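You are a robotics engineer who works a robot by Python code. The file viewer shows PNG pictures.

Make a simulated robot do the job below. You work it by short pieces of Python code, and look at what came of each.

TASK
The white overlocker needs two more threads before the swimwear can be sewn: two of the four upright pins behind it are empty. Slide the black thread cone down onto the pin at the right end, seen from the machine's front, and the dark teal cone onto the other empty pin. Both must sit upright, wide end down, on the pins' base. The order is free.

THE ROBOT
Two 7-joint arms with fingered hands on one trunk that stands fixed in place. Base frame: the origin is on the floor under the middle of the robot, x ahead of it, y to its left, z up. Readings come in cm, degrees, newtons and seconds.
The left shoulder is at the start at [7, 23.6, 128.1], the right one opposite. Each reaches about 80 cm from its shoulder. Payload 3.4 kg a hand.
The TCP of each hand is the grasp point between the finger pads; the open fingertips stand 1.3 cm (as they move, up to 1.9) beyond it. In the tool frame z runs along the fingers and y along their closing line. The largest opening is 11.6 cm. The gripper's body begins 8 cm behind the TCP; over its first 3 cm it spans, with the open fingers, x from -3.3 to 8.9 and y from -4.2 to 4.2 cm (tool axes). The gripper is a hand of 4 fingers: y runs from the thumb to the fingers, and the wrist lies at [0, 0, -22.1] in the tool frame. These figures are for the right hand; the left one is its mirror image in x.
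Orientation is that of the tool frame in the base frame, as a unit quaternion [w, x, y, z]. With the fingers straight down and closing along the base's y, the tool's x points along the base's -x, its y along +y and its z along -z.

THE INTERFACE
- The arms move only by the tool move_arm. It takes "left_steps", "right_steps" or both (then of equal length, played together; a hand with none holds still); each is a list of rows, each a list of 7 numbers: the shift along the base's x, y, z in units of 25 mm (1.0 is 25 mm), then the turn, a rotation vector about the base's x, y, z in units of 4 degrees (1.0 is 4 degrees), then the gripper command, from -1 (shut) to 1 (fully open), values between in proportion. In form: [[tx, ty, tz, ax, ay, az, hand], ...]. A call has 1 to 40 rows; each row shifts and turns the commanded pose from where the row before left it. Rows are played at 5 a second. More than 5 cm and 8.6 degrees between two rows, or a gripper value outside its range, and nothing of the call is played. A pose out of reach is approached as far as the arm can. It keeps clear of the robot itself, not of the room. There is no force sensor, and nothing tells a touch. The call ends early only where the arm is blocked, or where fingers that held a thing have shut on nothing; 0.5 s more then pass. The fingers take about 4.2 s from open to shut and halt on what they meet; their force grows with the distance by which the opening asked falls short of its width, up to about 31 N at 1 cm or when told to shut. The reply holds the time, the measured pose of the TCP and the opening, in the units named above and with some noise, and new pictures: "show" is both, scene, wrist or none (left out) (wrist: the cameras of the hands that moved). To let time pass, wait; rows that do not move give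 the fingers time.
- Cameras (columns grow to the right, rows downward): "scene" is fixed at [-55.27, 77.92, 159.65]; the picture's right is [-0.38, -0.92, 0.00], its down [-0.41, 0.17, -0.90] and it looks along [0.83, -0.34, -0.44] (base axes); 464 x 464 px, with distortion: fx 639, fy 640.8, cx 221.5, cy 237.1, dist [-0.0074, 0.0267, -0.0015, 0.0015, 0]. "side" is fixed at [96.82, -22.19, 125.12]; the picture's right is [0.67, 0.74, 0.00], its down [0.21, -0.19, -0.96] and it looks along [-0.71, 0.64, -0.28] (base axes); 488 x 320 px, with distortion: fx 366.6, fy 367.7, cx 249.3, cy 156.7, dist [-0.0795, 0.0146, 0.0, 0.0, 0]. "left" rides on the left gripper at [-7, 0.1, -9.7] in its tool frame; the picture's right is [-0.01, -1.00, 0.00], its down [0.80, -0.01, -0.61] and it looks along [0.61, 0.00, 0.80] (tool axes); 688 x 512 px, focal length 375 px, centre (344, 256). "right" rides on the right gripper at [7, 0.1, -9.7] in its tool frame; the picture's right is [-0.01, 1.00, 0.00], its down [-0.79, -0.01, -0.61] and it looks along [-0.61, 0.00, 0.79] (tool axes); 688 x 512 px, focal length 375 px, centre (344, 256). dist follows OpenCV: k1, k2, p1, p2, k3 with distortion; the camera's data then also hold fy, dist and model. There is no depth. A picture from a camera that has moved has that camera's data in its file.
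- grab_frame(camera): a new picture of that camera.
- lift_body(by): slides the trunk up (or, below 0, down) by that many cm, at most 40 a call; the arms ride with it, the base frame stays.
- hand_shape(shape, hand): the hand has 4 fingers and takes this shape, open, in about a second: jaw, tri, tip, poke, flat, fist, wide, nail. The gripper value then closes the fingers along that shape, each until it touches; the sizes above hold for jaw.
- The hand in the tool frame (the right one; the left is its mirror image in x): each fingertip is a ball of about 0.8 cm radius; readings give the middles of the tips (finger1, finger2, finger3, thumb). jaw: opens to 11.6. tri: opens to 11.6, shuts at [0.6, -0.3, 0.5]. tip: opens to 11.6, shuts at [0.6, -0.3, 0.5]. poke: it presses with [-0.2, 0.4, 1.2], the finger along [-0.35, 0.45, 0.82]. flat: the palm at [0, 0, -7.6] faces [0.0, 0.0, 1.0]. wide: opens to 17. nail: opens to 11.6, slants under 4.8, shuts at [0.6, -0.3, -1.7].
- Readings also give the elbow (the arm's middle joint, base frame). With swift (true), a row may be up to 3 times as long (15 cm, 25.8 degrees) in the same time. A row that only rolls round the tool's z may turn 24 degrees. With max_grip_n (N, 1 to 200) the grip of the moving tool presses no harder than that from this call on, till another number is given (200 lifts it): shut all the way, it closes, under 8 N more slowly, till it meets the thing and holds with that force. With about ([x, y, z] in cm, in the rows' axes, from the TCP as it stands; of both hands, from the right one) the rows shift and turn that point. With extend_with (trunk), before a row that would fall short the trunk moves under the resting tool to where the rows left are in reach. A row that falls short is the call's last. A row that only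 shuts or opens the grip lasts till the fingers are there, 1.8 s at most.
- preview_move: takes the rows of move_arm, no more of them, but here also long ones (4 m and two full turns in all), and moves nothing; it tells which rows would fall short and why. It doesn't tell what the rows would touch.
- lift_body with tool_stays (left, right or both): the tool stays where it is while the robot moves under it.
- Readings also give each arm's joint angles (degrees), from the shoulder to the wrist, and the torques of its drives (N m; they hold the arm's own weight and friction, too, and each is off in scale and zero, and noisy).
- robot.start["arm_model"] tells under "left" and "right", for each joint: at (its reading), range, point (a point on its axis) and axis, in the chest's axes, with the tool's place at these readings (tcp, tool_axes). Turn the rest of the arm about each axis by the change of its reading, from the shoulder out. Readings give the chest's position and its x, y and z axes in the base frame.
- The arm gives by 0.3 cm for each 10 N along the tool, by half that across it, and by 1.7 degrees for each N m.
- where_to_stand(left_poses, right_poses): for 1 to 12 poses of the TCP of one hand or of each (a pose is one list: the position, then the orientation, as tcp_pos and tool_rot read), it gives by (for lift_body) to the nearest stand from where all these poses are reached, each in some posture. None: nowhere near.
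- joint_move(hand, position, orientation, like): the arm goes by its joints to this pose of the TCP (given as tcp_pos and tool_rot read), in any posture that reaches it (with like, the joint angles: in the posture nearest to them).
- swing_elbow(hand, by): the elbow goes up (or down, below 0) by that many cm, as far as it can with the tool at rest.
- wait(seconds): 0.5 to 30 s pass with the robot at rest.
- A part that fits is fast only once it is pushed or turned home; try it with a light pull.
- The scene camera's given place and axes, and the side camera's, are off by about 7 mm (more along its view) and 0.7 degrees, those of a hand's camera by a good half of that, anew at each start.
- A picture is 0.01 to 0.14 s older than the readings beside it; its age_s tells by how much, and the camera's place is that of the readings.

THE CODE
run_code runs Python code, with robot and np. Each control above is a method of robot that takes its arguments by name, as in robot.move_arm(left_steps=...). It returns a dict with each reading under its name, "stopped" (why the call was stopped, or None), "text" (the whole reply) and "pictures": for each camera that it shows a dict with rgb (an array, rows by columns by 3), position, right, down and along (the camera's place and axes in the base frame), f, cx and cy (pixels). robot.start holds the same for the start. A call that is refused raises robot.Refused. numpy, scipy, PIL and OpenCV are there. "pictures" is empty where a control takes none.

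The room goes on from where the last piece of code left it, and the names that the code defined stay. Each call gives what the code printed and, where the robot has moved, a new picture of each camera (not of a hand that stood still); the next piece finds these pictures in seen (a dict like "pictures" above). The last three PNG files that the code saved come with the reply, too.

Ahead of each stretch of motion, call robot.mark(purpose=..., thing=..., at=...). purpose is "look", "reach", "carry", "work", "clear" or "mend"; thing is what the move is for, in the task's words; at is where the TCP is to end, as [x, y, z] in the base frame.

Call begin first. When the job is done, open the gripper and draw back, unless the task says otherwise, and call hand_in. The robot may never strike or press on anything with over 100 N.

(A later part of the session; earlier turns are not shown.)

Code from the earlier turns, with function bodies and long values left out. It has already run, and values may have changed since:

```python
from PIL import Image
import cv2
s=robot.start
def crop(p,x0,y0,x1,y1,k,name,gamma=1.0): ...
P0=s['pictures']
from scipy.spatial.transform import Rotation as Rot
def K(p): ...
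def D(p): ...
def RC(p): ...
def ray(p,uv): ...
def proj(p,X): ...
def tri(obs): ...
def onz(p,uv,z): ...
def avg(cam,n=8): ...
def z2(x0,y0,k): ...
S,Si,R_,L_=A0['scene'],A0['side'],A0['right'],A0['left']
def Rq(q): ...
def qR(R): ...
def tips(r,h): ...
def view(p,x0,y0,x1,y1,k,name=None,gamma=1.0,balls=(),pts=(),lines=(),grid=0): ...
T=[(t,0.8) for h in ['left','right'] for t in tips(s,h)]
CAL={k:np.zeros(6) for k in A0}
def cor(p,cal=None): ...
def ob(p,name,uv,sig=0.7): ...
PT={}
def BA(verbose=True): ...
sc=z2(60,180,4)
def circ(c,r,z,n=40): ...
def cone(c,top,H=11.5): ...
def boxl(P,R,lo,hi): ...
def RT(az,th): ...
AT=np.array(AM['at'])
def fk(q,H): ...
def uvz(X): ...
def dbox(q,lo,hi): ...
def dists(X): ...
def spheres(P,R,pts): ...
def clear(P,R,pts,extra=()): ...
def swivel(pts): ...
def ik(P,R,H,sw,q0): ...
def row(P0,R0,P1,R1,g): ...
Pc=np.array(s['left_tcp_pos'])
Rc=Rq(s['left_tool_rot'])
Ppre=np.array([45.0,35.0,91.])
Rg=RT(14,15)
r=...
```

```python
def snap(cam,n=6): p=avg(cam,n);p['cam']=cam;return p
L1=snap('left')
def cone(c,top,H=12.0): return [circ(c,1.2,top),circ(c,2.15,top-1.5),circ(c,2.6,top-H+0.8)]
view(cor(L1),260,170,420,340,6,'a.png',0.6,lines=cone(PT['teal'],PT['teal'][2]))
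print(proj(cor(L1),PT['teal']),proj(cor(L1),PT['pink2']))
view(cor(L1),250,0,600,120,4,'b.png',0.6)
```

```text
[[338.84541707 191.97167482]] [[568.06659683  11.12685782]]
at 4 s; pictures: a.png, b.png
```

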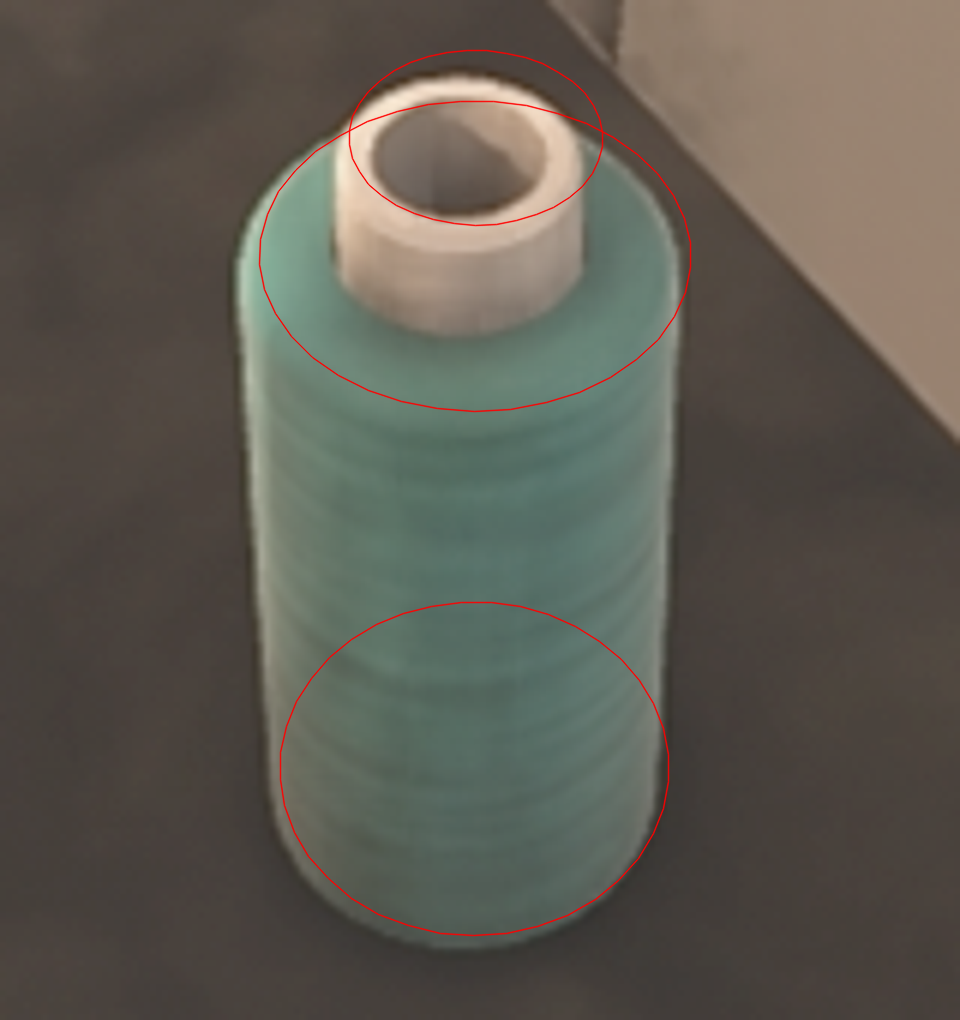

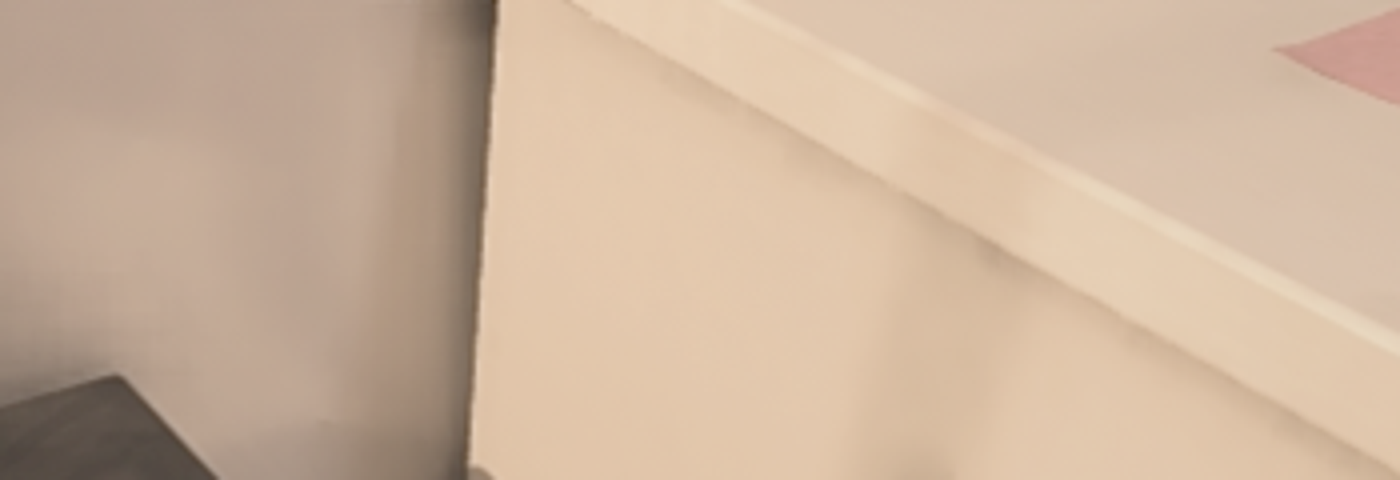

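```python
ob(L1,'teal',z2(260,170,6)(459,158),1.2); ob(L1,'pink2',z2(250,0,4)(1272,48),1.2)
ob(L1,'tabb',z2(250,0,4)(118,374),1.2); ob(S,'tabb',sc(187,521))
BA(False); print({k:v.round(2) for k,v in CAL.items()})
for n in ['teal','black','pin3','pin4','tabc','tabb']: print(n,PT[n].round(2))
from scipy.interpolate import PchipInterpolator
def azth(R): return np.degrees(np.arctan2(R[1,2],R[0,2])),-np.degrees(np.arcsin(R[2,2]))
def gv(w): return float(np.clip(2*w/11.6-1,-1,1))
def plan(r,wps,g0,vmax=2.2,wmax=5.0,nmin=4):
    # wps: [x,y,z,az,th,width]
    P=np.array(r['left_tcp_pos']);R=Rq(r['left_tool_rot'])
    W=np.array([list(P)+list(azth(R))+[g0]]+[list(w) for w in wps],float)
    d=np.diff(W,axis=0);Ln=np.maximum(np.linalg.norm(d[:,:3],axis=1)/vmax,np.linalg.norm(d[:,3:5],axis=1)/wmax)+1e-3
    tt=np.r_[0,np.cumsum(Ln)];sp=PchipInterpolator(tt,W)
    n=max(nmin,int(np.ceil(tt[-1]))+3); v=np.minimum(np.minimum(np.arange(1,n+1),np.arange(n,0,-1)),3.5); ts=np.cumsum(v)/v.sum()*tt[-1]
    rows=[];poses=[]
    for w in sp(ts):
        R1=RT(w[3],w[4]);rows.append(row(P,R,w[:3],R1,gv(w[5])));P,R=w[:3],R1;poses.append((P,R))
    return rows,poses
def brief(r): print({k:r[k] for k in r if k in('stopped','clock','chest position') or k.startswith('left')})
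TH=12
zc=RT(14,TH)[:,2]
G=np.array([PT['teal'][0],PT['teal'][1],81.0])-0.9*zc
rows,poses=plan(r,[list(G-5*zc+[0,0,0.8])+[14,TH,8.2],list(G)+[14,TH,7.2]],11.6,vmax=1.6)
print(G,len(rows),min(clear(P,R,None,[('black',PT['black'])])[0] for P,R in poses))
pv=robot.preview_move(left_steps=rows);print(pv['text'])
if 'every row' in pv['text']:
    robot.mark(purpose='reach',thing='dark teal cone',at=[float(x) for x in G])
    r=robot.move_arm(left_steps=rows);brief(r)
```

```text
{'scene': array([-0.08, -0.49,  0.65,  0.26, -0.13, -0.11]), 'side': array([ 0.13,  0.02, -0.24, -0.34,  0.15, -0.07]), 'left': array([ 0.18, -0.15,  0.  , -0.03,  0.06, -0.02]), 'right': array([ 0.23, -0.15, -0.17,  0.21,  0.24,  0.07])}
teal [52.96 37.06 85.6 ]
black [50.38 23.95 85.68]
pin3 [40.44 65.69 98.  ]
pin4 [45.1  60.86 98.03]
tabc [42.35 12.88 73.75]
tabb [81.98 52.49 73.96]
[52.10361377 36.84573114 81.18712052] 12 (3.7, 'fing', 'black')
every row is in reach
left fingertips at the last pose, as now bent (base frame): [[51.3, 43.5, 83.0], [50.5, 43.3, 79.3], [53.8, 30.5, 79.2], [54.6, 30.7, 82.9]]
{'stopped': None, 'clock': 6.9, 'left_tcp_pos': [52.08, 36.82, 81.28], 'left_tool_rot': [0.623, -0.094, 0.772, 0.08], 'left_width': 7.34, 'left_shape': 'jaw', 'left_fingertips': [[-1.87, 4.41, 0.46], [1.9, 4.37, 0.51], [1.81, -4.48, 0.47], [-1.81, -4.4, 0.47]], 'left_joint angles': [29.1, 49.6, -89.3, 76.3, -55.3, -61.6, -128.7], 'left_joint torques': [9.84, 5.41, 3.64, 2.32, -0.49, -0.56, -0.01], 'left_elbow': [16.89, 42.54, 110.43], "left joints allow a turn about the tool's z of": [50.0, -310.0], 'chest position': [0.27, 0.22, 128.02]}
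at 7 s; pictures: scene, left, side
```

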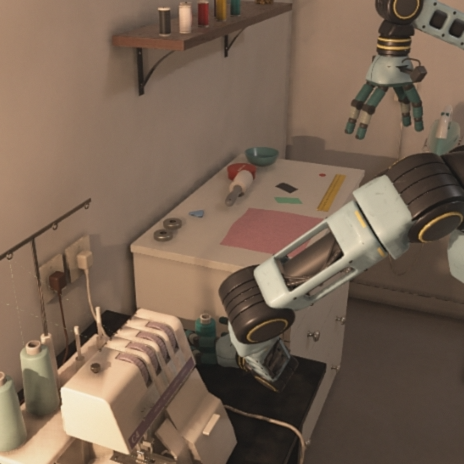

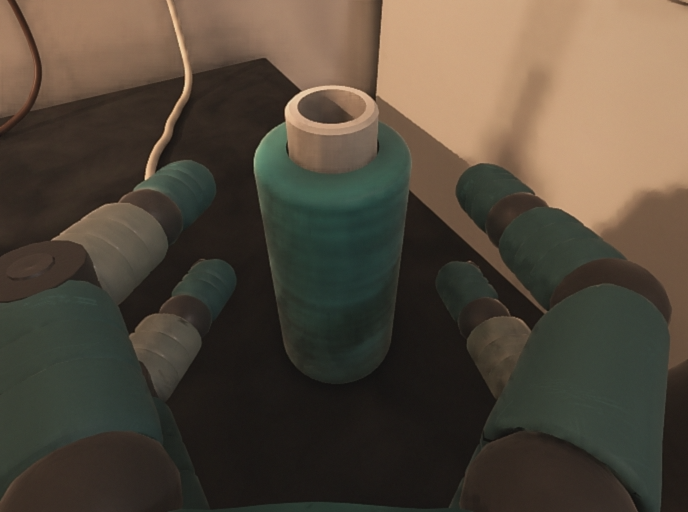

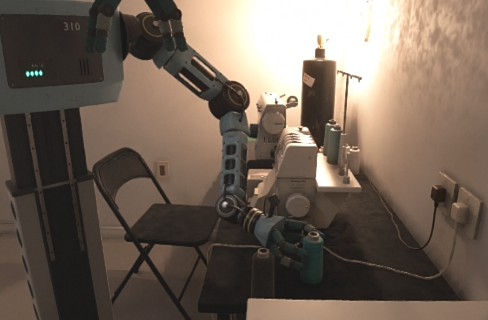

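```python
L2=snap('left');Si2=snap('side')
view(cor(L2),240,70,430,200,6,'a.png',0.6,lines=cone(PT['teal'],PT['teal'][2])+[circ(PT['teal'],.85,PT['teal'][2])])
def tool(r,x): return np.array(r['left_tcp_pos'])+np.array(x)@Rq(r['left_tool_rot']).T
kn=[(tool(r,[x,y,-4.5]),1.15) for x in(-1.9,1.9) for y in(-5.7,5.7)]
view(cor(L2),0,0,688,512,2,'b.png',0.6,lines=cone(PT['teal'],PT['teal'][2]),balls=kn+[(t,.8) for t in tips(r,'left')])
kn0=[(tool(s,[x,y,-4.5]),1.15) for x in(-1.9,1.9) for y in(-5.7,5.7)]
view(cor(Si),230,30,305,100,12,'c.png',0.6,balls=kn0+T[:4])
```

```text
at 7 s; pictures: a.png, b.png, c.png
```

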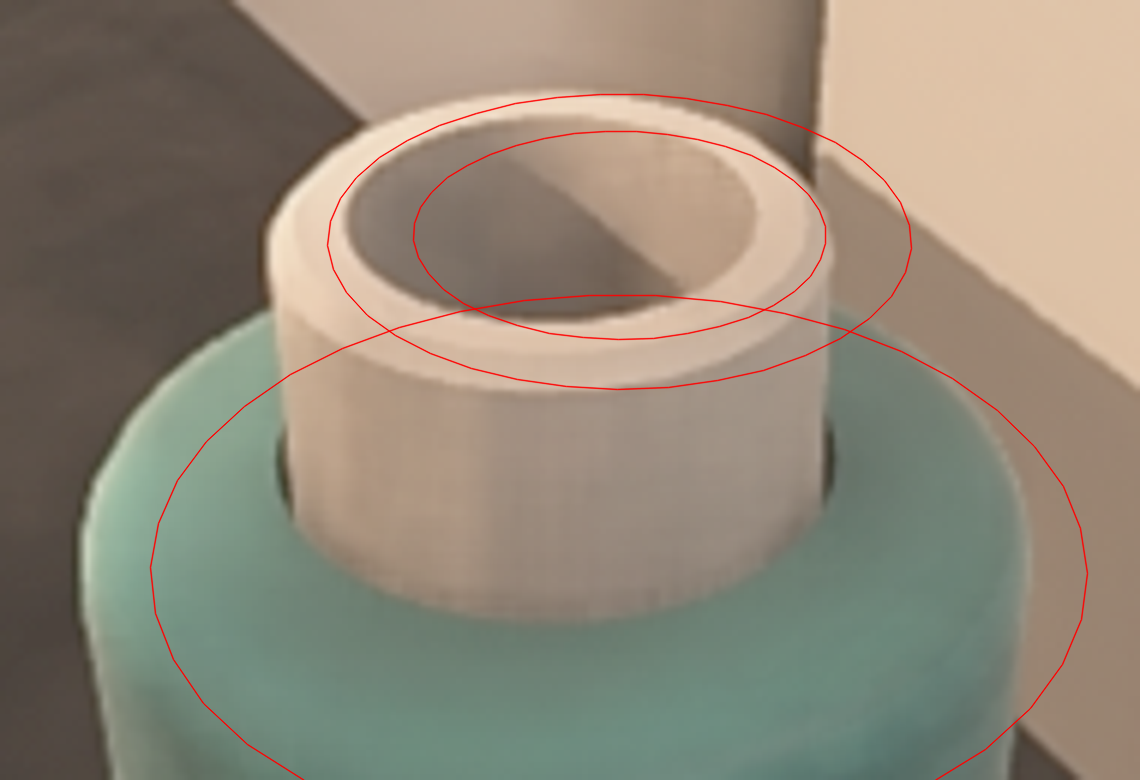

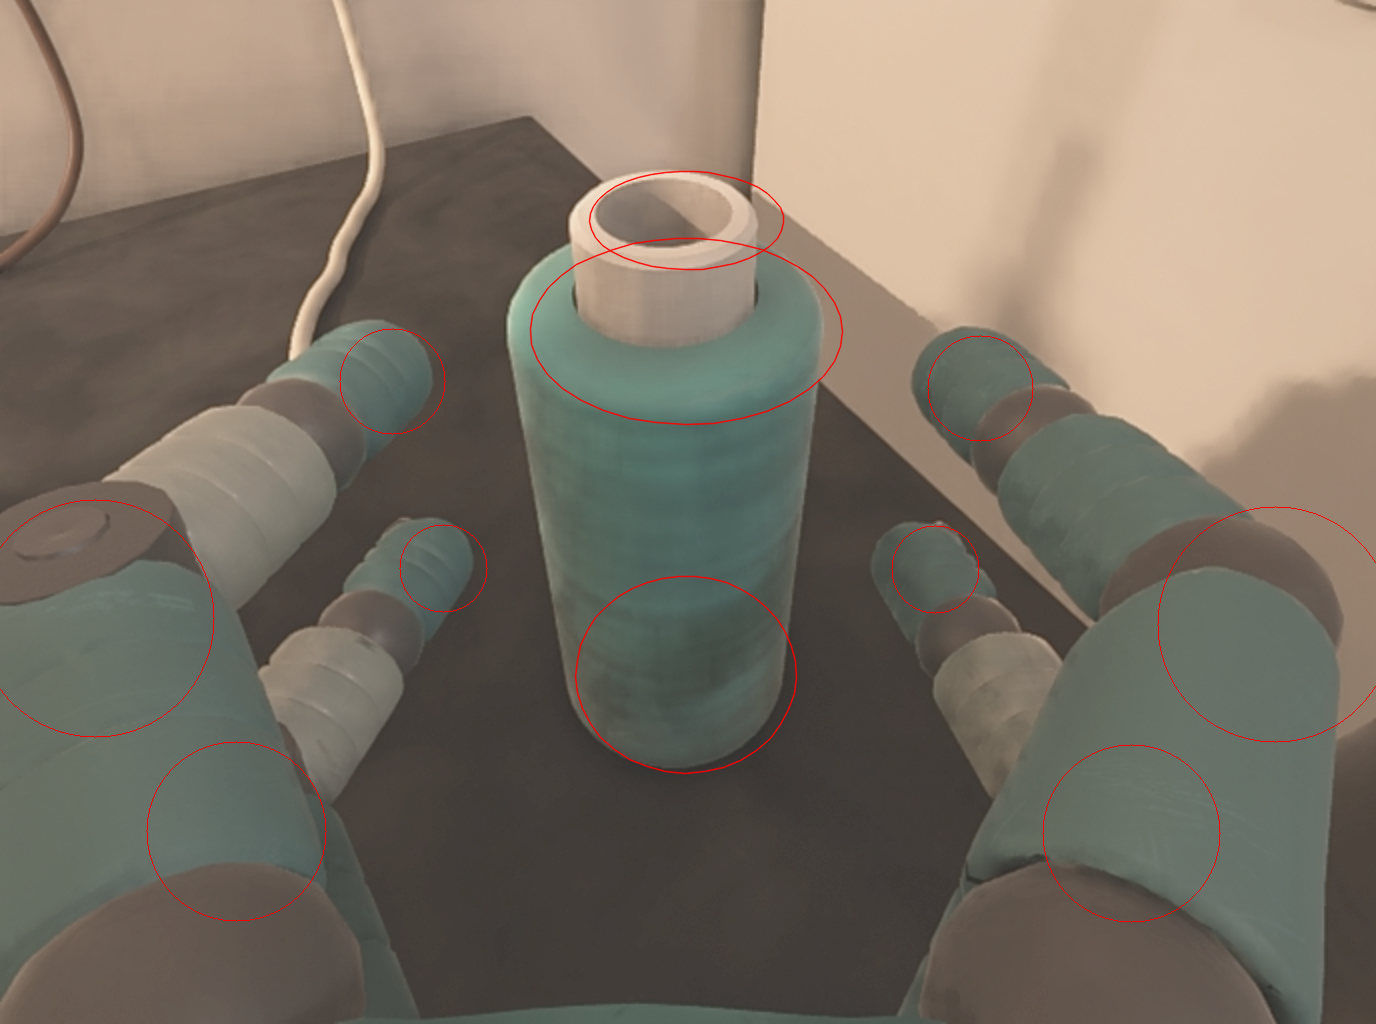

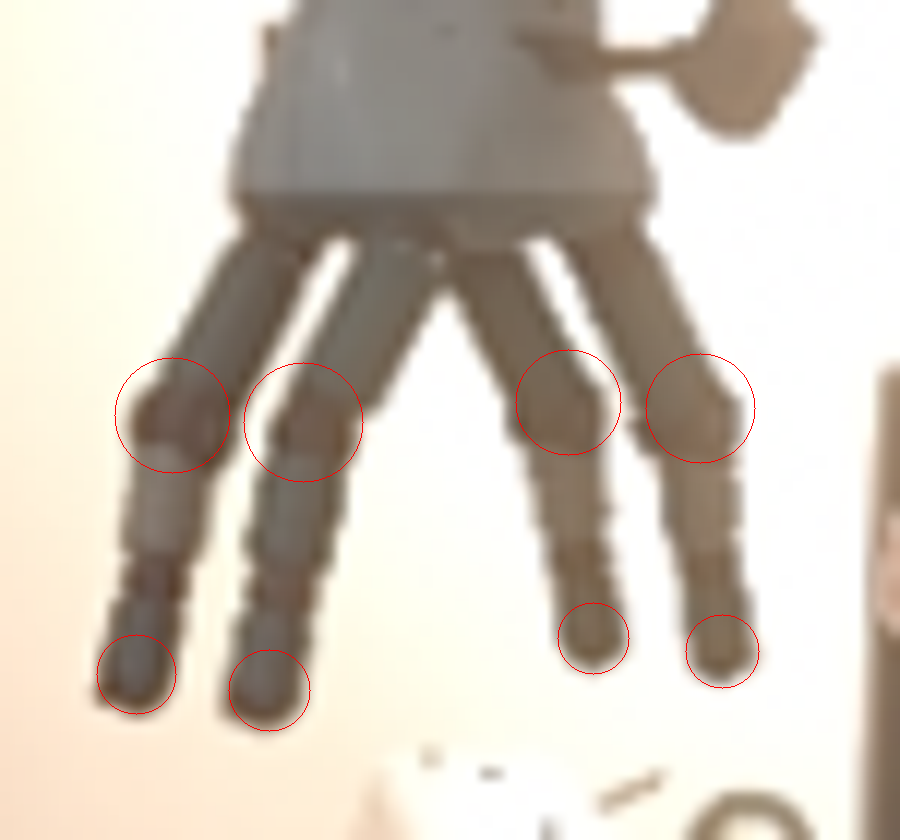

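```python
def camtool(r,p): R=Rq(r['left_tool_rot']); return (R.T@(np.array(p['position'])-r['left_tcp_pos'])).round(2),(R.T@p['along']).round(4),(R.T@p['right']).round(4)
print(camtool(s,P0['left']),camtool(s,L_),camtool(r,L2))
for i in range(6):
    g=robot.grab_frame(camera='left'); print(g.keys() if i==0 else '',g.get('left_tcp_pos'),g['pictures']['left']['position'],g['pictures']['left']['along'],g.get('left_fingertips'))
print(seen['left']['position'])
print(CAL['left'],proj(cor(L_),[t for t,_ in T[:4]])*2,proj(L_,[t for t,_ in T[:4]])*2)
```

```text
(array([-7.  , -0.01, -9.66]), array([ 0.609 , -0.0035,  0.7931]), array([-0.0083, -0.9999,  0.0019])) (array([-7.  , -0.01, -9.66]), array([ 0.609 , -0.0035,  0.7931]), array([-0.0083, -0.9999,  0.0019])) (array([-7.01,  0.24, -9.73]), array([ 0.6057, -0.0067,  0.7958]), array([-0.0086, -0.9999, -0.0018]))
dict_keys(['stopped', 'text', 'taken', 'pictures']) None [44.24 35.03 90.18] [ 0.6311  0.1576 -0.7596] None
 None [44.24 35.03 90.18] [ 0.6311  0.1576 -0.7596] None
 None [44.24 35.03 90.18] [ 0.6311  0.1576 -0.7596] None
 None [44.24 35.03 90.18] [ 0.6311  0.1576 -0.7596] None
 None [44.24 35.03 90.18] [ 0.6311  0.1576 -0.7596] None
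 None [44.24 35.03 90.18] [ 0.6311  0.1576 -0.7596] None
[44.24 35.03 90.18]
[ 0.17948352 -0.15351162  0.00365383 -0.02951818  0.06026691 -0.02140725] [[ 228.35445159  373.21803587]
 [ 305.92053017  561.07379924]
 [1040.25785652  573.28716038]
 [1114.03494161  379.30724464]] [[ 241.61237839  363.63308421]
 [ 317.05070383  552.98842952]
 [1051.11635003  565.04639327]
 [1126.87662054  369.22580443]]
at 7 s; pictures: none, as the robot has not moved
```

```python
r1={'left_tcp_pos':[45.03, 34.97, 90.98],'left_tool_rot':[0.605, -0.096, 0.787, 0.072]};r2=r
print(camtool(r1,L1))
R0=Rq(s['left_tool_rot']);cl=cor(L_)
CT={'position':R0.T@(cl['position']-s['left_tcp_pos']),**{k:R0.T@cl[k] for k in('right','down','along')},'f':375.3,'cx':344.,'cy':256.}
print(CT)
def handcam(r,p):
    R=Rq(r['left_tool_rot']);q=dict(p);q['position']=R@CT['position']+r['left_tcp_pos']
    for k in('right','down','along'): q[k]=R@CT[k]
    return q
uv1=z2(260,170,6)(459,158);uv2=z2(240,70,6)(552,211)
print('by readings',tri([(handcam(r1,L1),uv1),(handcam(r2,L2),uv2)]))
print('by cam data',tri([(cor(L1),uv1),(cor(L2),uv2)]))
for cam in(handcam(r2,L2),cor(L2)): print(onz(cam,uv2,85.65), onz(cam,(264.5,58),73.9))
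for cam in(handcam(r1,L1),cor(L1)): print(onz(cam,uv1,85.65), onz(cam,z2(250,0,4)(118,374),73.9))
def spheres(P,R,pts):
    Sp=[('cam',P+R@[-7.6,0,-11],1.8)]
    for y in(-1,1):
        Sp.append(('palm',P+R@[0,y*1.0,-9.5],3.3))
        for x in(-1.9,1.9): Sp+= [('tip',P+R@[x,y*4.2,.5],.9),('knuckle',P+R@[x,y*5.45,-4.3],1.1)]
    Sp+=[('neck',P+R@[0,0,-z],3.3) for z in(14,17)]+[('wrist',P+R@[0,0,-22.1],4.8)]
    if pts is not None:
        Sp+=[('fore',pts[3]+(pts[5]-pts[3])*t,5.2-1.5*t) for t in np.linspace(.15,.85,7)]+[('elb',pts[3],7)]+[('upper',pts[1]+(pts[3]-pts[1])*t,5.5) for t in(.3,.6)]
    return Sp
for th in (12,18):
  for az in (122,126):
    for H in (128,124,120):
      for z in (97,106.3):
        R=RT(az,th);P=np.array([40.44,65.69,z])-.45*R[:,2]
        o=[]
        for sw in (45,15):
            q,cst=ik(P,R,H,sw,np.array([70,44,-110,41,40,-98,-139.])); o.append((q.round(0).astype(int).tolist(),round(float(cst),2)))
        print(th,az,H,z,o,clear(P,R,fk(q,H)[2])[0])
```

```text
(array([-6.97,  0.03, -9.79]), array([ 0.6066, -0.0064,  0.795 ]), array([-0.0086, -1.0001, -0.0013]))
{'position': array([-7.12043579, -0.18491806, -9.55938832]), 'right': array([-0.00918844, -0.99995694,  0.00130118]), 'down': array([ 0.79276485, -0.00807766, -0.60947407]), 'along': array([ 0.60945834, -0.00456859,  0.79280494]), 'f': 375.3, 'cx': 344.0, 'cy': 256.0}
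by readings (array([52.79, 37.06, 85.73]), [array([-0.2,  0. ]), array([ 0.4, -0. ])])
by cam data (array([52.57, 37.1 , 85.88]), [array([-2.3,  0.2]), array([ 5.4, -0.4])])
[52.93005009 37.11552511 85.65      ] [81.89370541 52.66644329 73.9       ]
[52.94327393 37.34164537 85.65      ] [82.33638892 52.96516831 73.9       ]
[52.87298036 37.07515491 85.65      ] [81.93108931 52.59123256 73.9       ]
[52.85115547 37.04417324 85.65      ] [82.18648331 52.5615396  73.9       ]
12 122 128 97 [([70, 37, -127, 30, 58, -96, -140], 0.0), ([60, 40, -92, 30, 28, -101, -146], 0.0)] (0.9, 'knuckle', 'mach')
12 122 128 106.3 [([95, 48, -141, 56, 61, -104, -138], 0.0), ([74, 55, -99, 56, 31, -114, -148], 0.0)] (1.0, 'cam', 'bar')
12 122 124 97 [([81, 44, -133, 45, 59, -101, -138], 0.0), ([66, 49, -94, 45, 29, -108, -146], 0.0)] (0.9, 'knuckle', 'mach')
12 122 124 106.3 [([104, 49, -147, 62, 62, -106, -139], 0.0), ([82, 59, -103, 62, 32, -117, -150], 0.0)] (1.0, 'cam', 'bar')
12 122 120 97 [([92, 47, -140, 54, 61, -104, -138], 0.0), ([72, 54, -98, 54, 30, -113, -147], 0.0)] (0.9, 'knuckle', 'mach')
12 122 120 106.3 [([113, 50, -152, 66, 63, -108, -142], 0.0), ([90, 61, -108, 66, 32, -119, -153], 0.0)] (1.0, 'cam', 'bar')
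12 126 128 97 [([67, 23, -191, 11, 126, -88, -148], 0.08), ([67, 23, -190, 11, 125, -88, -148], 0.08)] (1.1, 'knuckle', 'mach')
12 126 128 106.3 [([91, 45, -138, 48, 63, -105, -140], 0.0), ([74, 51, -98, 48, 32, -114, -149], 0.0)] (0.3, 'cam', 'bar')
12 126 124 97 [([77, 39, -130, 34, 61, -101, -142], 0.0), ([66, 43, -94, 34, 31, -107, -148], 0.0)] (1.1, 'knuckle', 'mach')
12 126 124 106.3 [([100, 47, -144, 55, 63, -108, -142], 0.0), ([81, 55, -102, 55, 33, -117, -151], 0.0)] (0.3, 'cam', 'bar')
12 126 120 97 [([87, 44, -136, 45, 62, -104, -140], 0.0), ([72, 50, -97, 45, 32, -112, -148], 0.0)] (1.1, 'knuckle', 'mach')
12 126 120 106.3 [([109, 48, -148, 59, 64, -110, -144], 0.0), ([88, 57, -107, 59, 33, -120, -154], 0.0)] (0.3, 'cam', 'bar')
18 122 128 97 [([77, 42, -131, 40, 63, -95, -138], 0.0), ([63, 46, -93, 40, 34, -102, -144], 0.0)] (0.8, 'knuckle', 'mach')
18 122 128 106.3 [([101, 49, -145, 60, 66, -101, -138], 0.0), ([78, 58, -101, 60, 36, -112, -147], 0.0)] (0.7, 'cam', 'bar')
18 122 124 97 [([87, 47, -137, 51, 64, -98, -137], 0.0), ([69, 53, -96, 51, 35, -107, -145], 0.0)] (0.8, 'knuckle', 'mach')
18 122 124 106.3 [([110, 50, -150, 65, 67, -103, -140], 0.0), ([87, 61, -106, 65, 37, -115, -149], 0.0)] (0.7, 'cam', 'bar')
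18 122 120 97 [([97, 49, -143, 58, 65, -100, -137], 0.0), ([76, 57, -100, 58, 36, -111, -146], 0.0)] (0.8, 'knuckle', 'mach')
18 122 120 106.3 [([118, 50, -155, 67, 68, -105, -142], 0.0), ([95, 62, -111, 67, 38, -117, -152], 0.0)] (0.7, 'cam', 'bar')
18 126 128 97 [([72, 37, -127, 26, 65, -95, -143], 0.0), ([63, 39, -93, 26, 35, -99, -147], 0.0)] (1.1, 'knuckle', 'mach')
18 126 128 106.3 [([96, 47, -142, 53, 67, -103, -140], 0.0), ([78, 54, -100, 53, 38, -113, -148], 0.0)] (0.1, 'cam', 'bar')
18 126 124 97 [([83, 43, -134, 42, 66, -99, -140], 0.0), ([69, 48, -96, 42, 36, -107, -146], 0.0)] (1.1, 'knuckle', 'mach')
18 126 124 106.3 [([105, 48, -147, 58, 68, -105, -141], 0.0), ([85, 57, -105, 58, 39, -116, -150], 0.0)] (0.1, 'cam', 'bar')
18 126 120 97 [([93, 47, -140, 50, 67, -102, -139], 0.0), ([75, 53, -99, 50, 37, -111, -147], 0.0)] (1.1, 'knuckle', 'mach')
18 126 120 106.3 [([114, 49, -151, 61, 69, -107, -144], 0.0), ([93, 59, -109, 61, 39, -118, -153], 0.0)] (0.1, 'cam', 'bar')
at 7 s; pictures: none, as the robot has not moved
```

```python
TE=np.array([52.83,37.08,85.7])
G=np.array([TE[0],TE[1],81.05])-0.4*zc
P=np.array(r['left_tcp_pos']);R=Rq(r['left_tool_rot'])
robot.mark(purpose='reach',thing='dark teal cone',at=[float(x) for x in G])
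rows=[row(P,R,G,RT(14,TH),gv(6.6)),[0,0,0,0,0,0,-1]]
r=robot.move_arm(left_steps=rows,max_grip_n=15);brief(r);print(G)
r3_=r;L3=snap('left')
view(handcam(r,L3),160,60,520,400,3,'a.png',0.6,lines=cone(TE,TE[2])+[circ(TE,.85,TE[2])])
```

```text
{'stopped': None, 'clock': 9.1, 'left_tcp_pos': [52.37, 36.95, 81.05], 'left_tool_rot': [0.626, -0.095, 0.77, 0.077], 'left_width': 3.82, 'left_shape': 'jaw', 'left_fingertips': [[-1.89, 2.75, 0.52], [1.93, 2.89, 0.45], [1.93, -2.83, 0.51], [-1.87, -2.63, 0.36]], 'left_joint angles': [29.3, 48.8, -89.2, 74.7, -55.9, -61.1, -127.5], 'left_joint torques': [8.89, 5.6, 3.36, 2.48, -0.38, -0.47, 0.0], 'left_elbow': [16.81, 42.41, 110.55], "left joints allow a turn about the tool's z of": [50.0, -310.0], 'chest position': [0.24, 0.21, 128.02]}
[52.45036303 36.98534587 81.13316468]
at 9 s; pictures: scene, left, side, a.png
```

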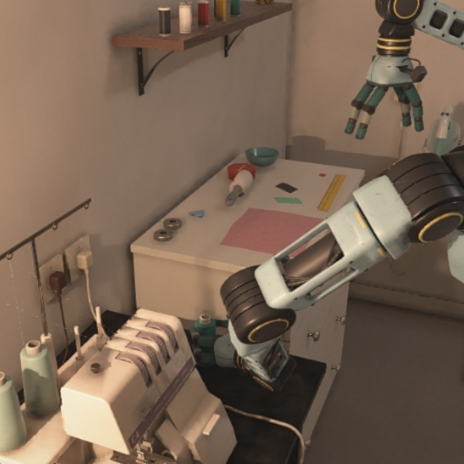

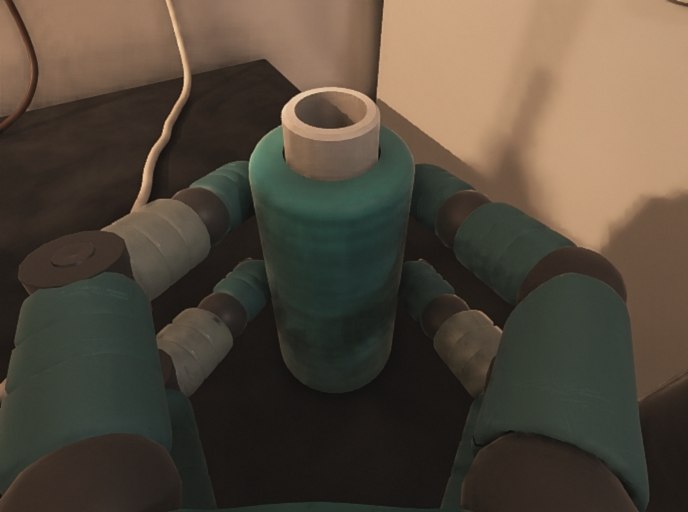

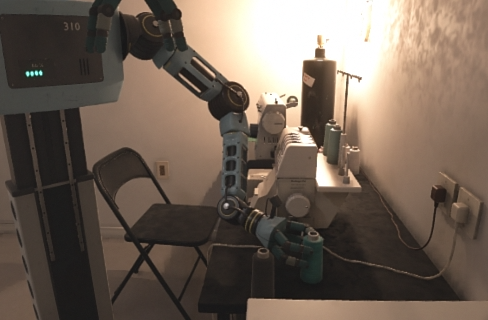

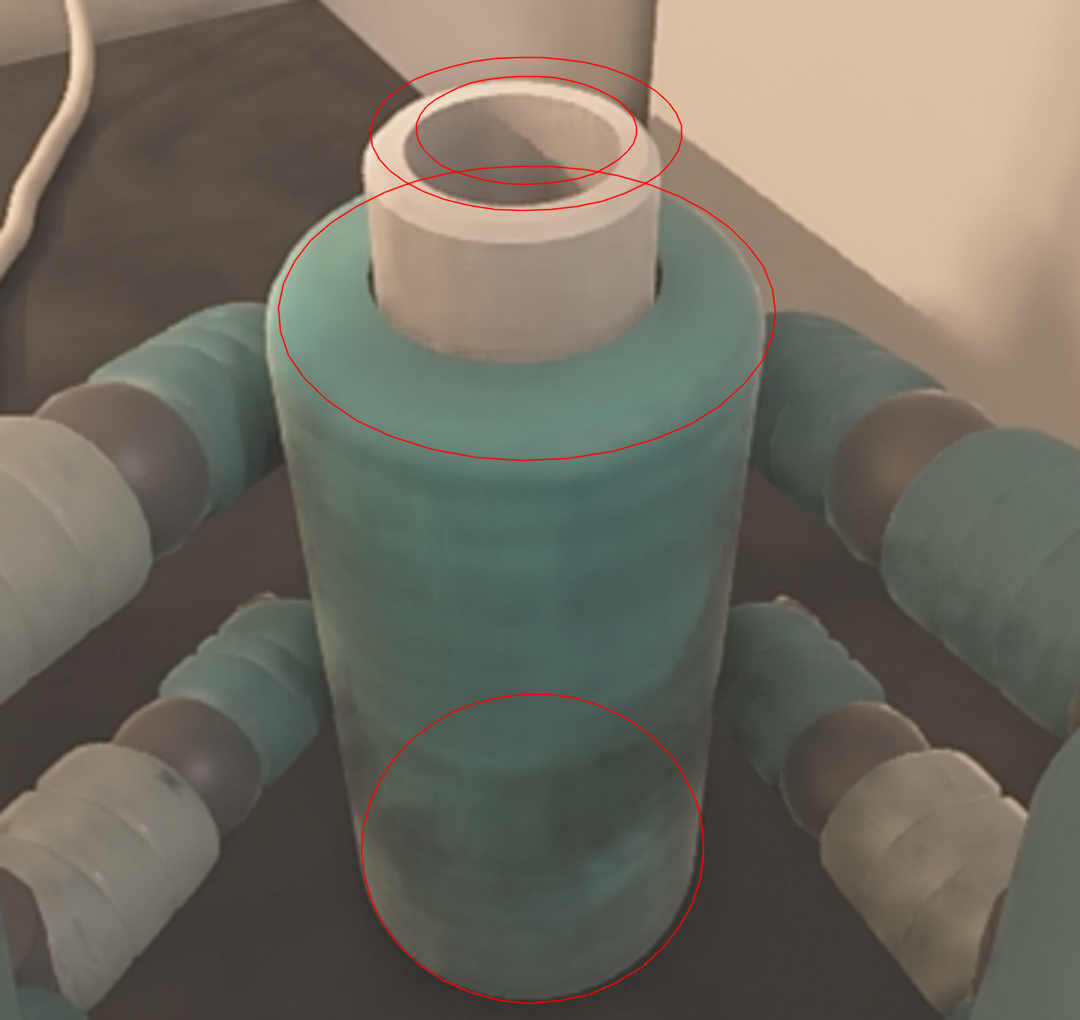

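```python
P3=PT['pin3'].copy();P4=PT['pin4'].copy()
def over(pin,az,z,off=0.35): R=RT(az,TH); return [pin[0]-off*np.cos(np.radians(az)),pin[1]-off*np.sin(np.radians(az)),z,az,TH,0]
P=r['left_tcp_pos']
wps=[[P[0]+.2,P[1]+.2,86,16,TH,0],[56,44,99,55,TH,0],[52,55,106,95,TH,0],over(P3,122,106.5)]
rows,poses=plan(r,wps,0,vmax=2.6,wmax=6)
rl={'left_tcp_pos':poses[-1][0],'left_tool_rot':qR(poses[-1][1])}
rows2,poses2=plan(rl,[over(P3,122,96.8)],0)
print(len(rows),robot.preview_move(left_steps=rows+rows2)['text'])
im=np.ascontiguousarray(L3['rgb'].copy())
for i,(P,R) in enumerate(poses):
    hc=handcam({'left_tcp_pos':P,'left_tool_rot':qR(R)},L3)
    print(i,P.round(1),np.round(azth(R)),clear(P,R,None,[('black',PT['black'])])[0],proj(hc,[P3,P4]).round(0).tolist())
    for X,col in((P3,(255,0,0)),(P4,(255,255,0))):
        uv=proj(hc,X)[0]
        if abs(uv).max()<900: cv2.circle(im,tuple(int(x) for x in uv),2,col,-1); cv2.putText(im,str(i),tuple(int(x) for x in uv),0,.4,col)
Image.fromarray(im).save('a.png')
```

```text
25 every row is in reach
left fingertips at the last pose, as now bent (base frame): [[37.9, 64.8, 98.6], [38.2, 64.1, 94.8], [43.0, 67.1, 94.9], [42.5, 67.6, 98.6]]
0 [52.4 37.  81.8] [14. 12.] (3.1, 'knuckle', 'black') [[3649.0, 1061.0], [7392.0, 3077.0]]
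1 [52.4 37.  83.2] [14. 12.] (3.1, 'knuckle', 'black') [[5350.0, 1338.0], [54850.0, 20193.0]]
2 [52.5 37.1 85.3] [16. 12.] (3.1, 'knuckle', 'black') [[24508.0, 4675.0], [-5555.0, -1645.0]]
3 [52.7 37.3 87.5] [18. 12.] (3.3, 'knuckle', 'black') [[-6533.0, -819.0], [-2231.0, -476.0]]
4 [53.2 37.9 89.6] [21. 12.] (4.5, 'knuckle', 'black') [[-2365.0, -145.0], [-1207.0, -154.0]]
5 [53.9 38.8 91.7] [27. 12.] (6.5, 'knuckle', 'black') [[-1258.0, 9.0], [-724.0, -19.0]]
6 [54.6 39.9 93.7] [33. 12.] (8.8, 'knuckle', 'black') [[-762.0, 68.0], [-451.0, 50.0]]
7 [55.2 41.1 95.5] [40. 12.] (11.0, 'palm', 'black') [[-488.0, 95.0], [-278.0, 90.0]]
8 [55.7 42.4 97.2] [47. 12.] (12.1, 'knuckle', 'plate') [[-316.0, 111.0], [-162.0, 116.0]]
9 [56.  43.7 98.7] [53. 12.] (12.7, 'knuckle', 'plate') [[-201.0, 121.0], [-78.0, 135.0]]
10 [ 55.9  44.9 100. ] [59. 12.] (12.8, 'tip', 'plate') [[-116.0, 130.0], [-13.0, 150.0]]
11 [ 55.7  46.3 101.3] [65. 12.] (12.3, 'knuckle', 'mach') [[-43.0, 139.0], [44.0, 165.0]]
12 [ 55.2  47.8 102.6] [71. 12.] (11.7, 'knuckle', 'mach') [[18.0, 150.0], [94.0, 181.0]]
13 [ 54.7  49.4 103.7] [77. 12.] (10.7, 'tip', 'mach') [[69.0, 161.0], [136.0, 198.0]]
14 [ 54.   51.1 104.7] [82. 12.] (9.8, 'tip', 'mach') [[112.0, 172.0], [171.0, 216.0]]
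15 [ 53.2  52.7 105.5] [88. 12.] (9.0, 'tip', 'mach') [[147.0, 184.0], [201.0, 233.0]]
16 [ 52.3  54.4 105.9] [93. 12.] (8.3, 'tip', 'mach') [[175.0, 194.0], [224.0, 250.0]]
17 [ 51.4  56.  106.1] [98. 12.] (7.7, 'tip', 'mach') [[199.0, 204.0], [243.0, 267.0]]
18 [ 50.1  57.6 106.2] [103.  12.] (7.0, 'tip', 'mach') [[223.0, 217.0], [264.0, 289.0]]
19 [ 48.5  59.2 106.3] [107.  12.] (6.2, 'knuckle', 'mach') [[248.0, 235.0], [286.0, 317.0]]
20 [ 46.6  60.9 106.4] [111.  12.] (5.3, 'knuckle', 'mach') [[273.0, 258.0], [309.0, 353.0]]
21 [ 44.6  62.5 106.5] [115.  12.] (3.4, 'cam', 'bar') [[298.0, 287.0], [332.0, 400.0]]
22 [ 42.6  64.  106.5] [119.  12.] (1.7, 'cam', 'bar') [[318.0, 319.0], [352.0, 452.0]]
23 [ 41.3  64.9 106.5] [121.  12.] (1.0, 'cam', 'bar') [[331.0, 344.0], [365.0, 495.0]]
24 [ 40.6  65.4 106.5] [122.  12.] (0.9, 'cam', 'bar') [[338.0, 358.0], [372.0, 519.0]]
at 9 s; pictures: scene, side, a.png
```

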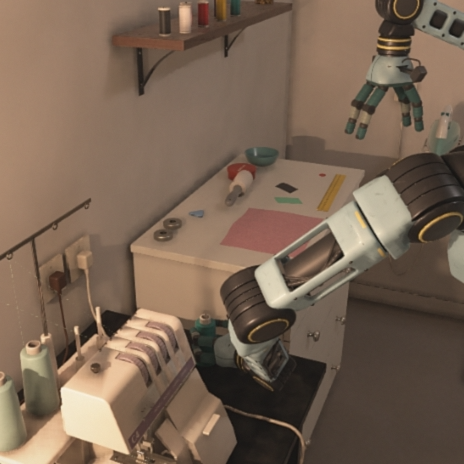

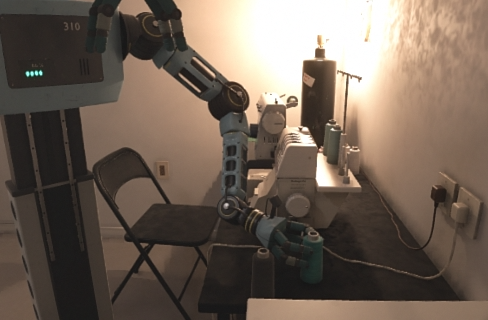

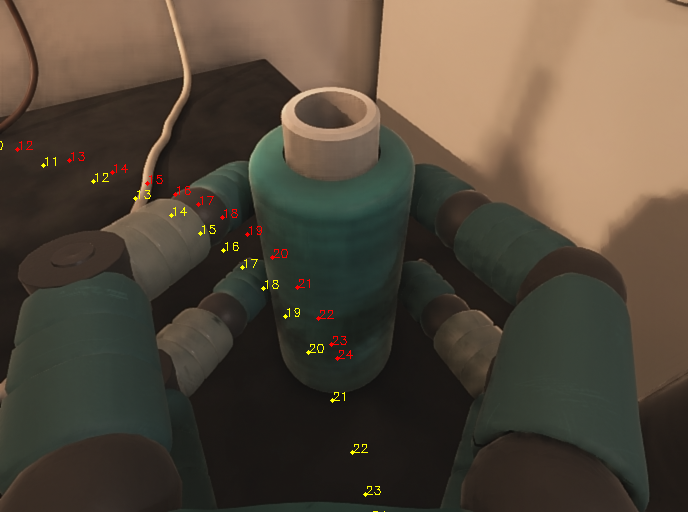

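```python
P=r['left_tcp_pos']
rows,poses=plan(r,[[P[0]+.2,P[1]+.2,86,16,TH,0],[55,43,98,50,TH,0],[55,47.8,102.6,71,TH,0]],0,vmax=2.5,wmax=6)
robot.mark(purpose='carry',thing='dark teal cone',at=[40.6,65.4,97.0])
r=robot.move_arm(left_steps=rows);brief(r)
r4=r;L4=snap('left');S4=snap('scene');Si4=snap('side')
def pinl(p): return [np.array([[p[0],p[1],89.7],p]),circ(p,.35,p[2]),circ(p,1.0,89.7)]
view(handcam(r,L4),0,90,220,260,5,'a.png',0.8,lines=pinl(P3)+pinl(P4))
```

```text
{'stopped': None, 'clock': 12.6, 'left_tcp_pos': [54.98, 48.0, 102.64], 'left_tool_rot': [0.51, -0.453, 0.635, 0.364], 'left_width': 3.82, 'left_shape': 'jaw', 'left_fingertips': [[-1.89, 2.75, 0.52], [1.93, 2.89, 0.45], [1.93, -2.83, 0.51], [-1.87, -2.63, 0.36]], 'left_joint angles': [45.7, 48.5, -65.4, 87.5, -11.8, -103.1, -164.9], 'left_joint torques': [15.08, 4.88, 5.8, 3.06, -1.23, -0.23, 0.01], 'left_elbow': [22.14, 42.71, 114.67], "left joints allow a turn about the tool's z of": [10.0, -360.0], 'chest position': [0.29, 0.12, 128.0]}
at 13 s; pictures: scene, left, side, a.png
```

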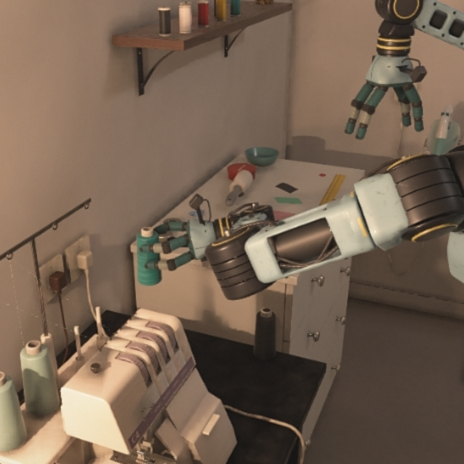

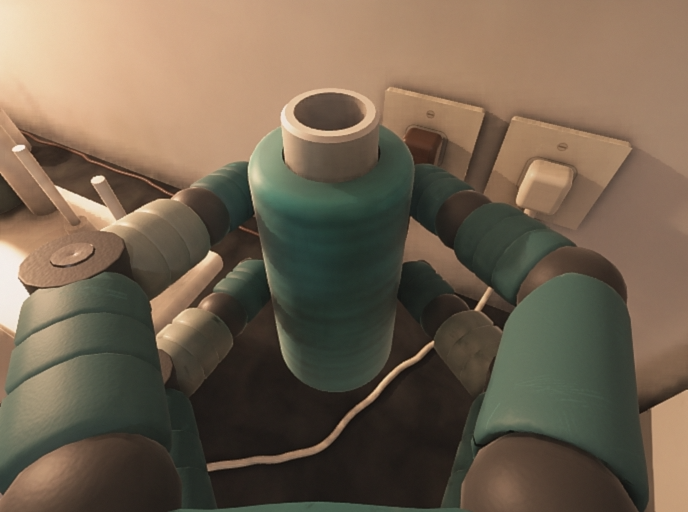

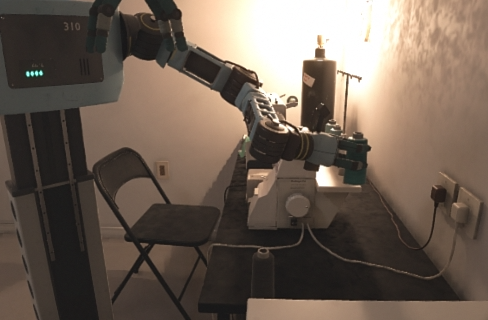

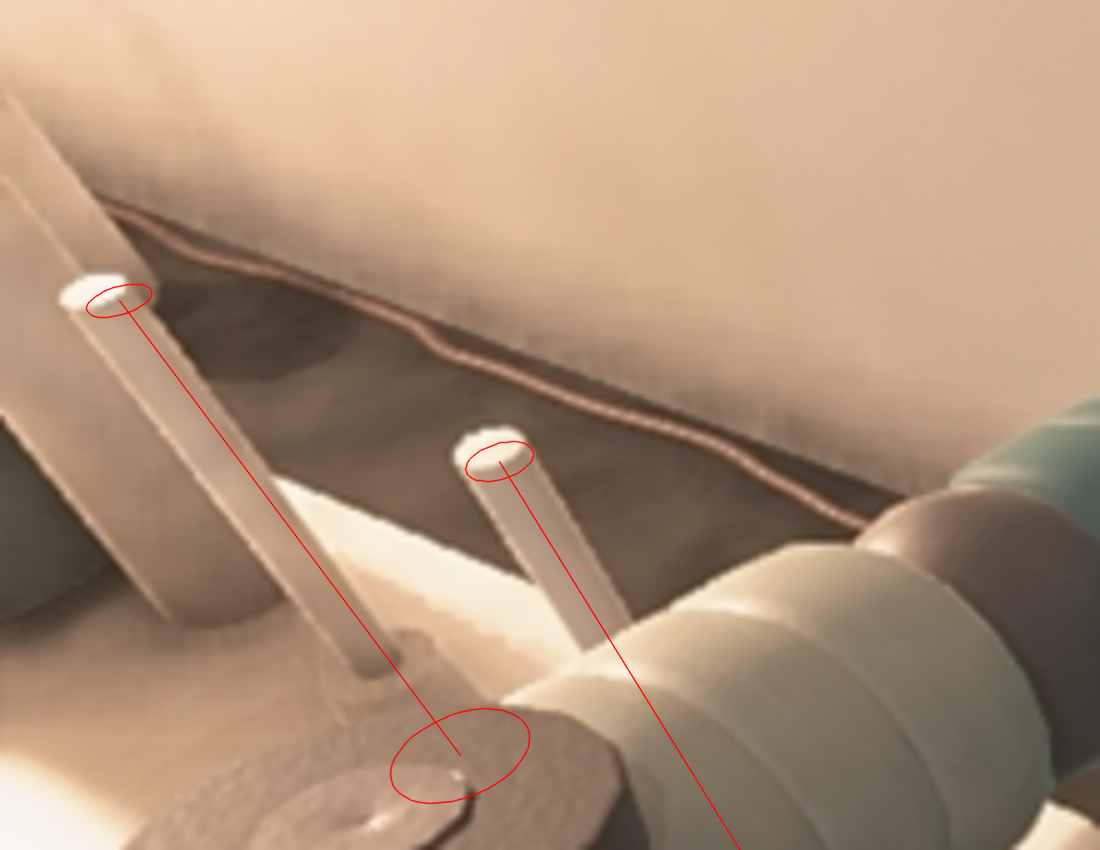

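```python
NOM={'position':R0.T@(L_['position']-s['left_tcp_pos']),**{k:R0.T@L_[k] for k in('right','down','along')}}
def setnom(r,p):
    R=Rq(r['left_tool_rot']);p.setdefault('raw',{k:p[k] for k in NOM});p['position']=R@NOM['position']+r['left_tcp_pos']
    for k in('right','down','along'): p[k]=R@NOM[k]
print(camtool(r4,L4))
for rr,pp in((r1,L1),(r2,L2),(r3_,L3),(r4,L4)): setnom(rr,pp)
f=z2(0,90,5)
ob(L2,'teal',uv2,2.5);ob(L2,'tabb',(264.5,58),1.2)
ob(L4,'pin3',f(97,292),1.5);ob(L4,'pin4',f(491,449),1.5)
BA()
view(cor(S4),110,200,220,300,9,'a.png',0.7)
view(cor(L4),370,70,650,240,4,'b.png',0.7)
view(cor(S4),25,225,110,375,8,'c.png',0.9,lines=pinl(PT['pin3'])+pinl(PT['pin4']))
```

```text
(array([-7.01,  0.04, -9.78]), array([ 0.6073, -0.0071,  0.7945]), array([-0.0102, -1.    , -0.0012]))
scene [ 0.06 -0.56  0.52  0.22 -0.21 -0.1 ] [0.25 0.24 0.25 0.12 0.13 0.09]
side [ 0.15  0.   -0.21 -0.33  0.14 -0.13] [0.24 0.23 0.24 0.15 0.16 0.15]
left [ 0.18 -0.14  0.    0.01  0.07 -0.03] [0.05 0.05 0.05 0.18 0.15 0.14]
right [ 0.25 -0.16 -0.19  0.21  0.26  0.08] [0.19 0.19 0.25 0.18 0.18 0.17]
barend [ 47.77  59.91 117.91] [0.24 0.16 0.13] [('scene', (-0.1, -0.2)), ('side', (-0.1, 0.2))]
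black [50.36 24.   85.67] [0.14 0.1  0.14] [('scene', (-0.0, 0.1)), ('side', (-0.1, 0.0)), ('right', (0.0, 0.1))]
chest [59.75 11.39 85.93] [0.17 0.11 0.15] [('scene', (0.6, 0.2)), ('side', (0.5, -0.1)), ('right', (-0.1, -0.0))]
g2 [ 32.54  73.5  101.82] [0.24 0.14 0.17] [('scene', (0.1, 0.1)), ('side', (0.2, -0.2))]
knob [ 24.37  65.58 101.02] [0.11 0.11 0.1 ] [('scene', (0.1, -0.0)), ('side', (0.3, 0.2)), ('left', (0.0, 0.1))]
pin3 [40.26 65.77 98.09] [0.1  0.14 0.1 ] [('scene', (0.0, 0.1)), ('side', (-0.2, -0.4)), ('left', (0.3, 0.0))]
pin4 [45.03 60.96 98.1 ] [0.09 0.13 0.1 ] [('scene', (-0.1, -0.1)), ('side', (0.2, -0.3)), ('left', (-0.1, 0.5))]
pink1 [67.25  5.71 86.3 ] [0.3  0.16 0.3 ] [('scene', (-0.0, -0.0)), ('right', (-0.0, -0.0))]
pink2 [82.19 21.91 86.39] [0.31 0.12 0.19] [('scene', (-0.4, -0.2)), ('right', (-0.1, -0.2)), ('left', (0.3, 0.0))]
pole [ 36.58  71.03 117.83] [0.26 0.14 0.15] [('scene', (-0.1, -0.2)), ('side', (-0.2, 0.3))]
sleeve [ 36.67  71.19 100.1 ] [0.23 0.15 0.17] [('scene', (0.0, 0.0)), ('side', (0.0, -0.0))]
stripe [31.64 47.77 92.61] [0.09 0.08 0.15] [('scene', (0.2, 0.0)), ('left', (-0.1, -0.0))]
tabb [81.86 52.62 73.94] [0.38 0.17 0.23] [('left', (-0.4, 0.2)), ('scene', (0.0, -0.1)), ('left', (0.3, -0.0))]
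tabc [42.33 12.94 73.73] [0.15 0.12 0.18] [('scene', (0.2, -0.0)), ('side', (-0.2, 0.2)), ('right', (0.3, 0.1))]
teal [52.94 37.1  85.63] [0.13 0.06 0.1 ] [('scene', (0.1, 0.3)), ('side', (-0.1, 0.2)), ('right', (0.1, -0.2)), ('left', (-0.2, -0.6)), ('left', (0.6, 0.2))]
cost 8.61226798415061
at 13 s; pictures: a.png, b.png, c.png
```

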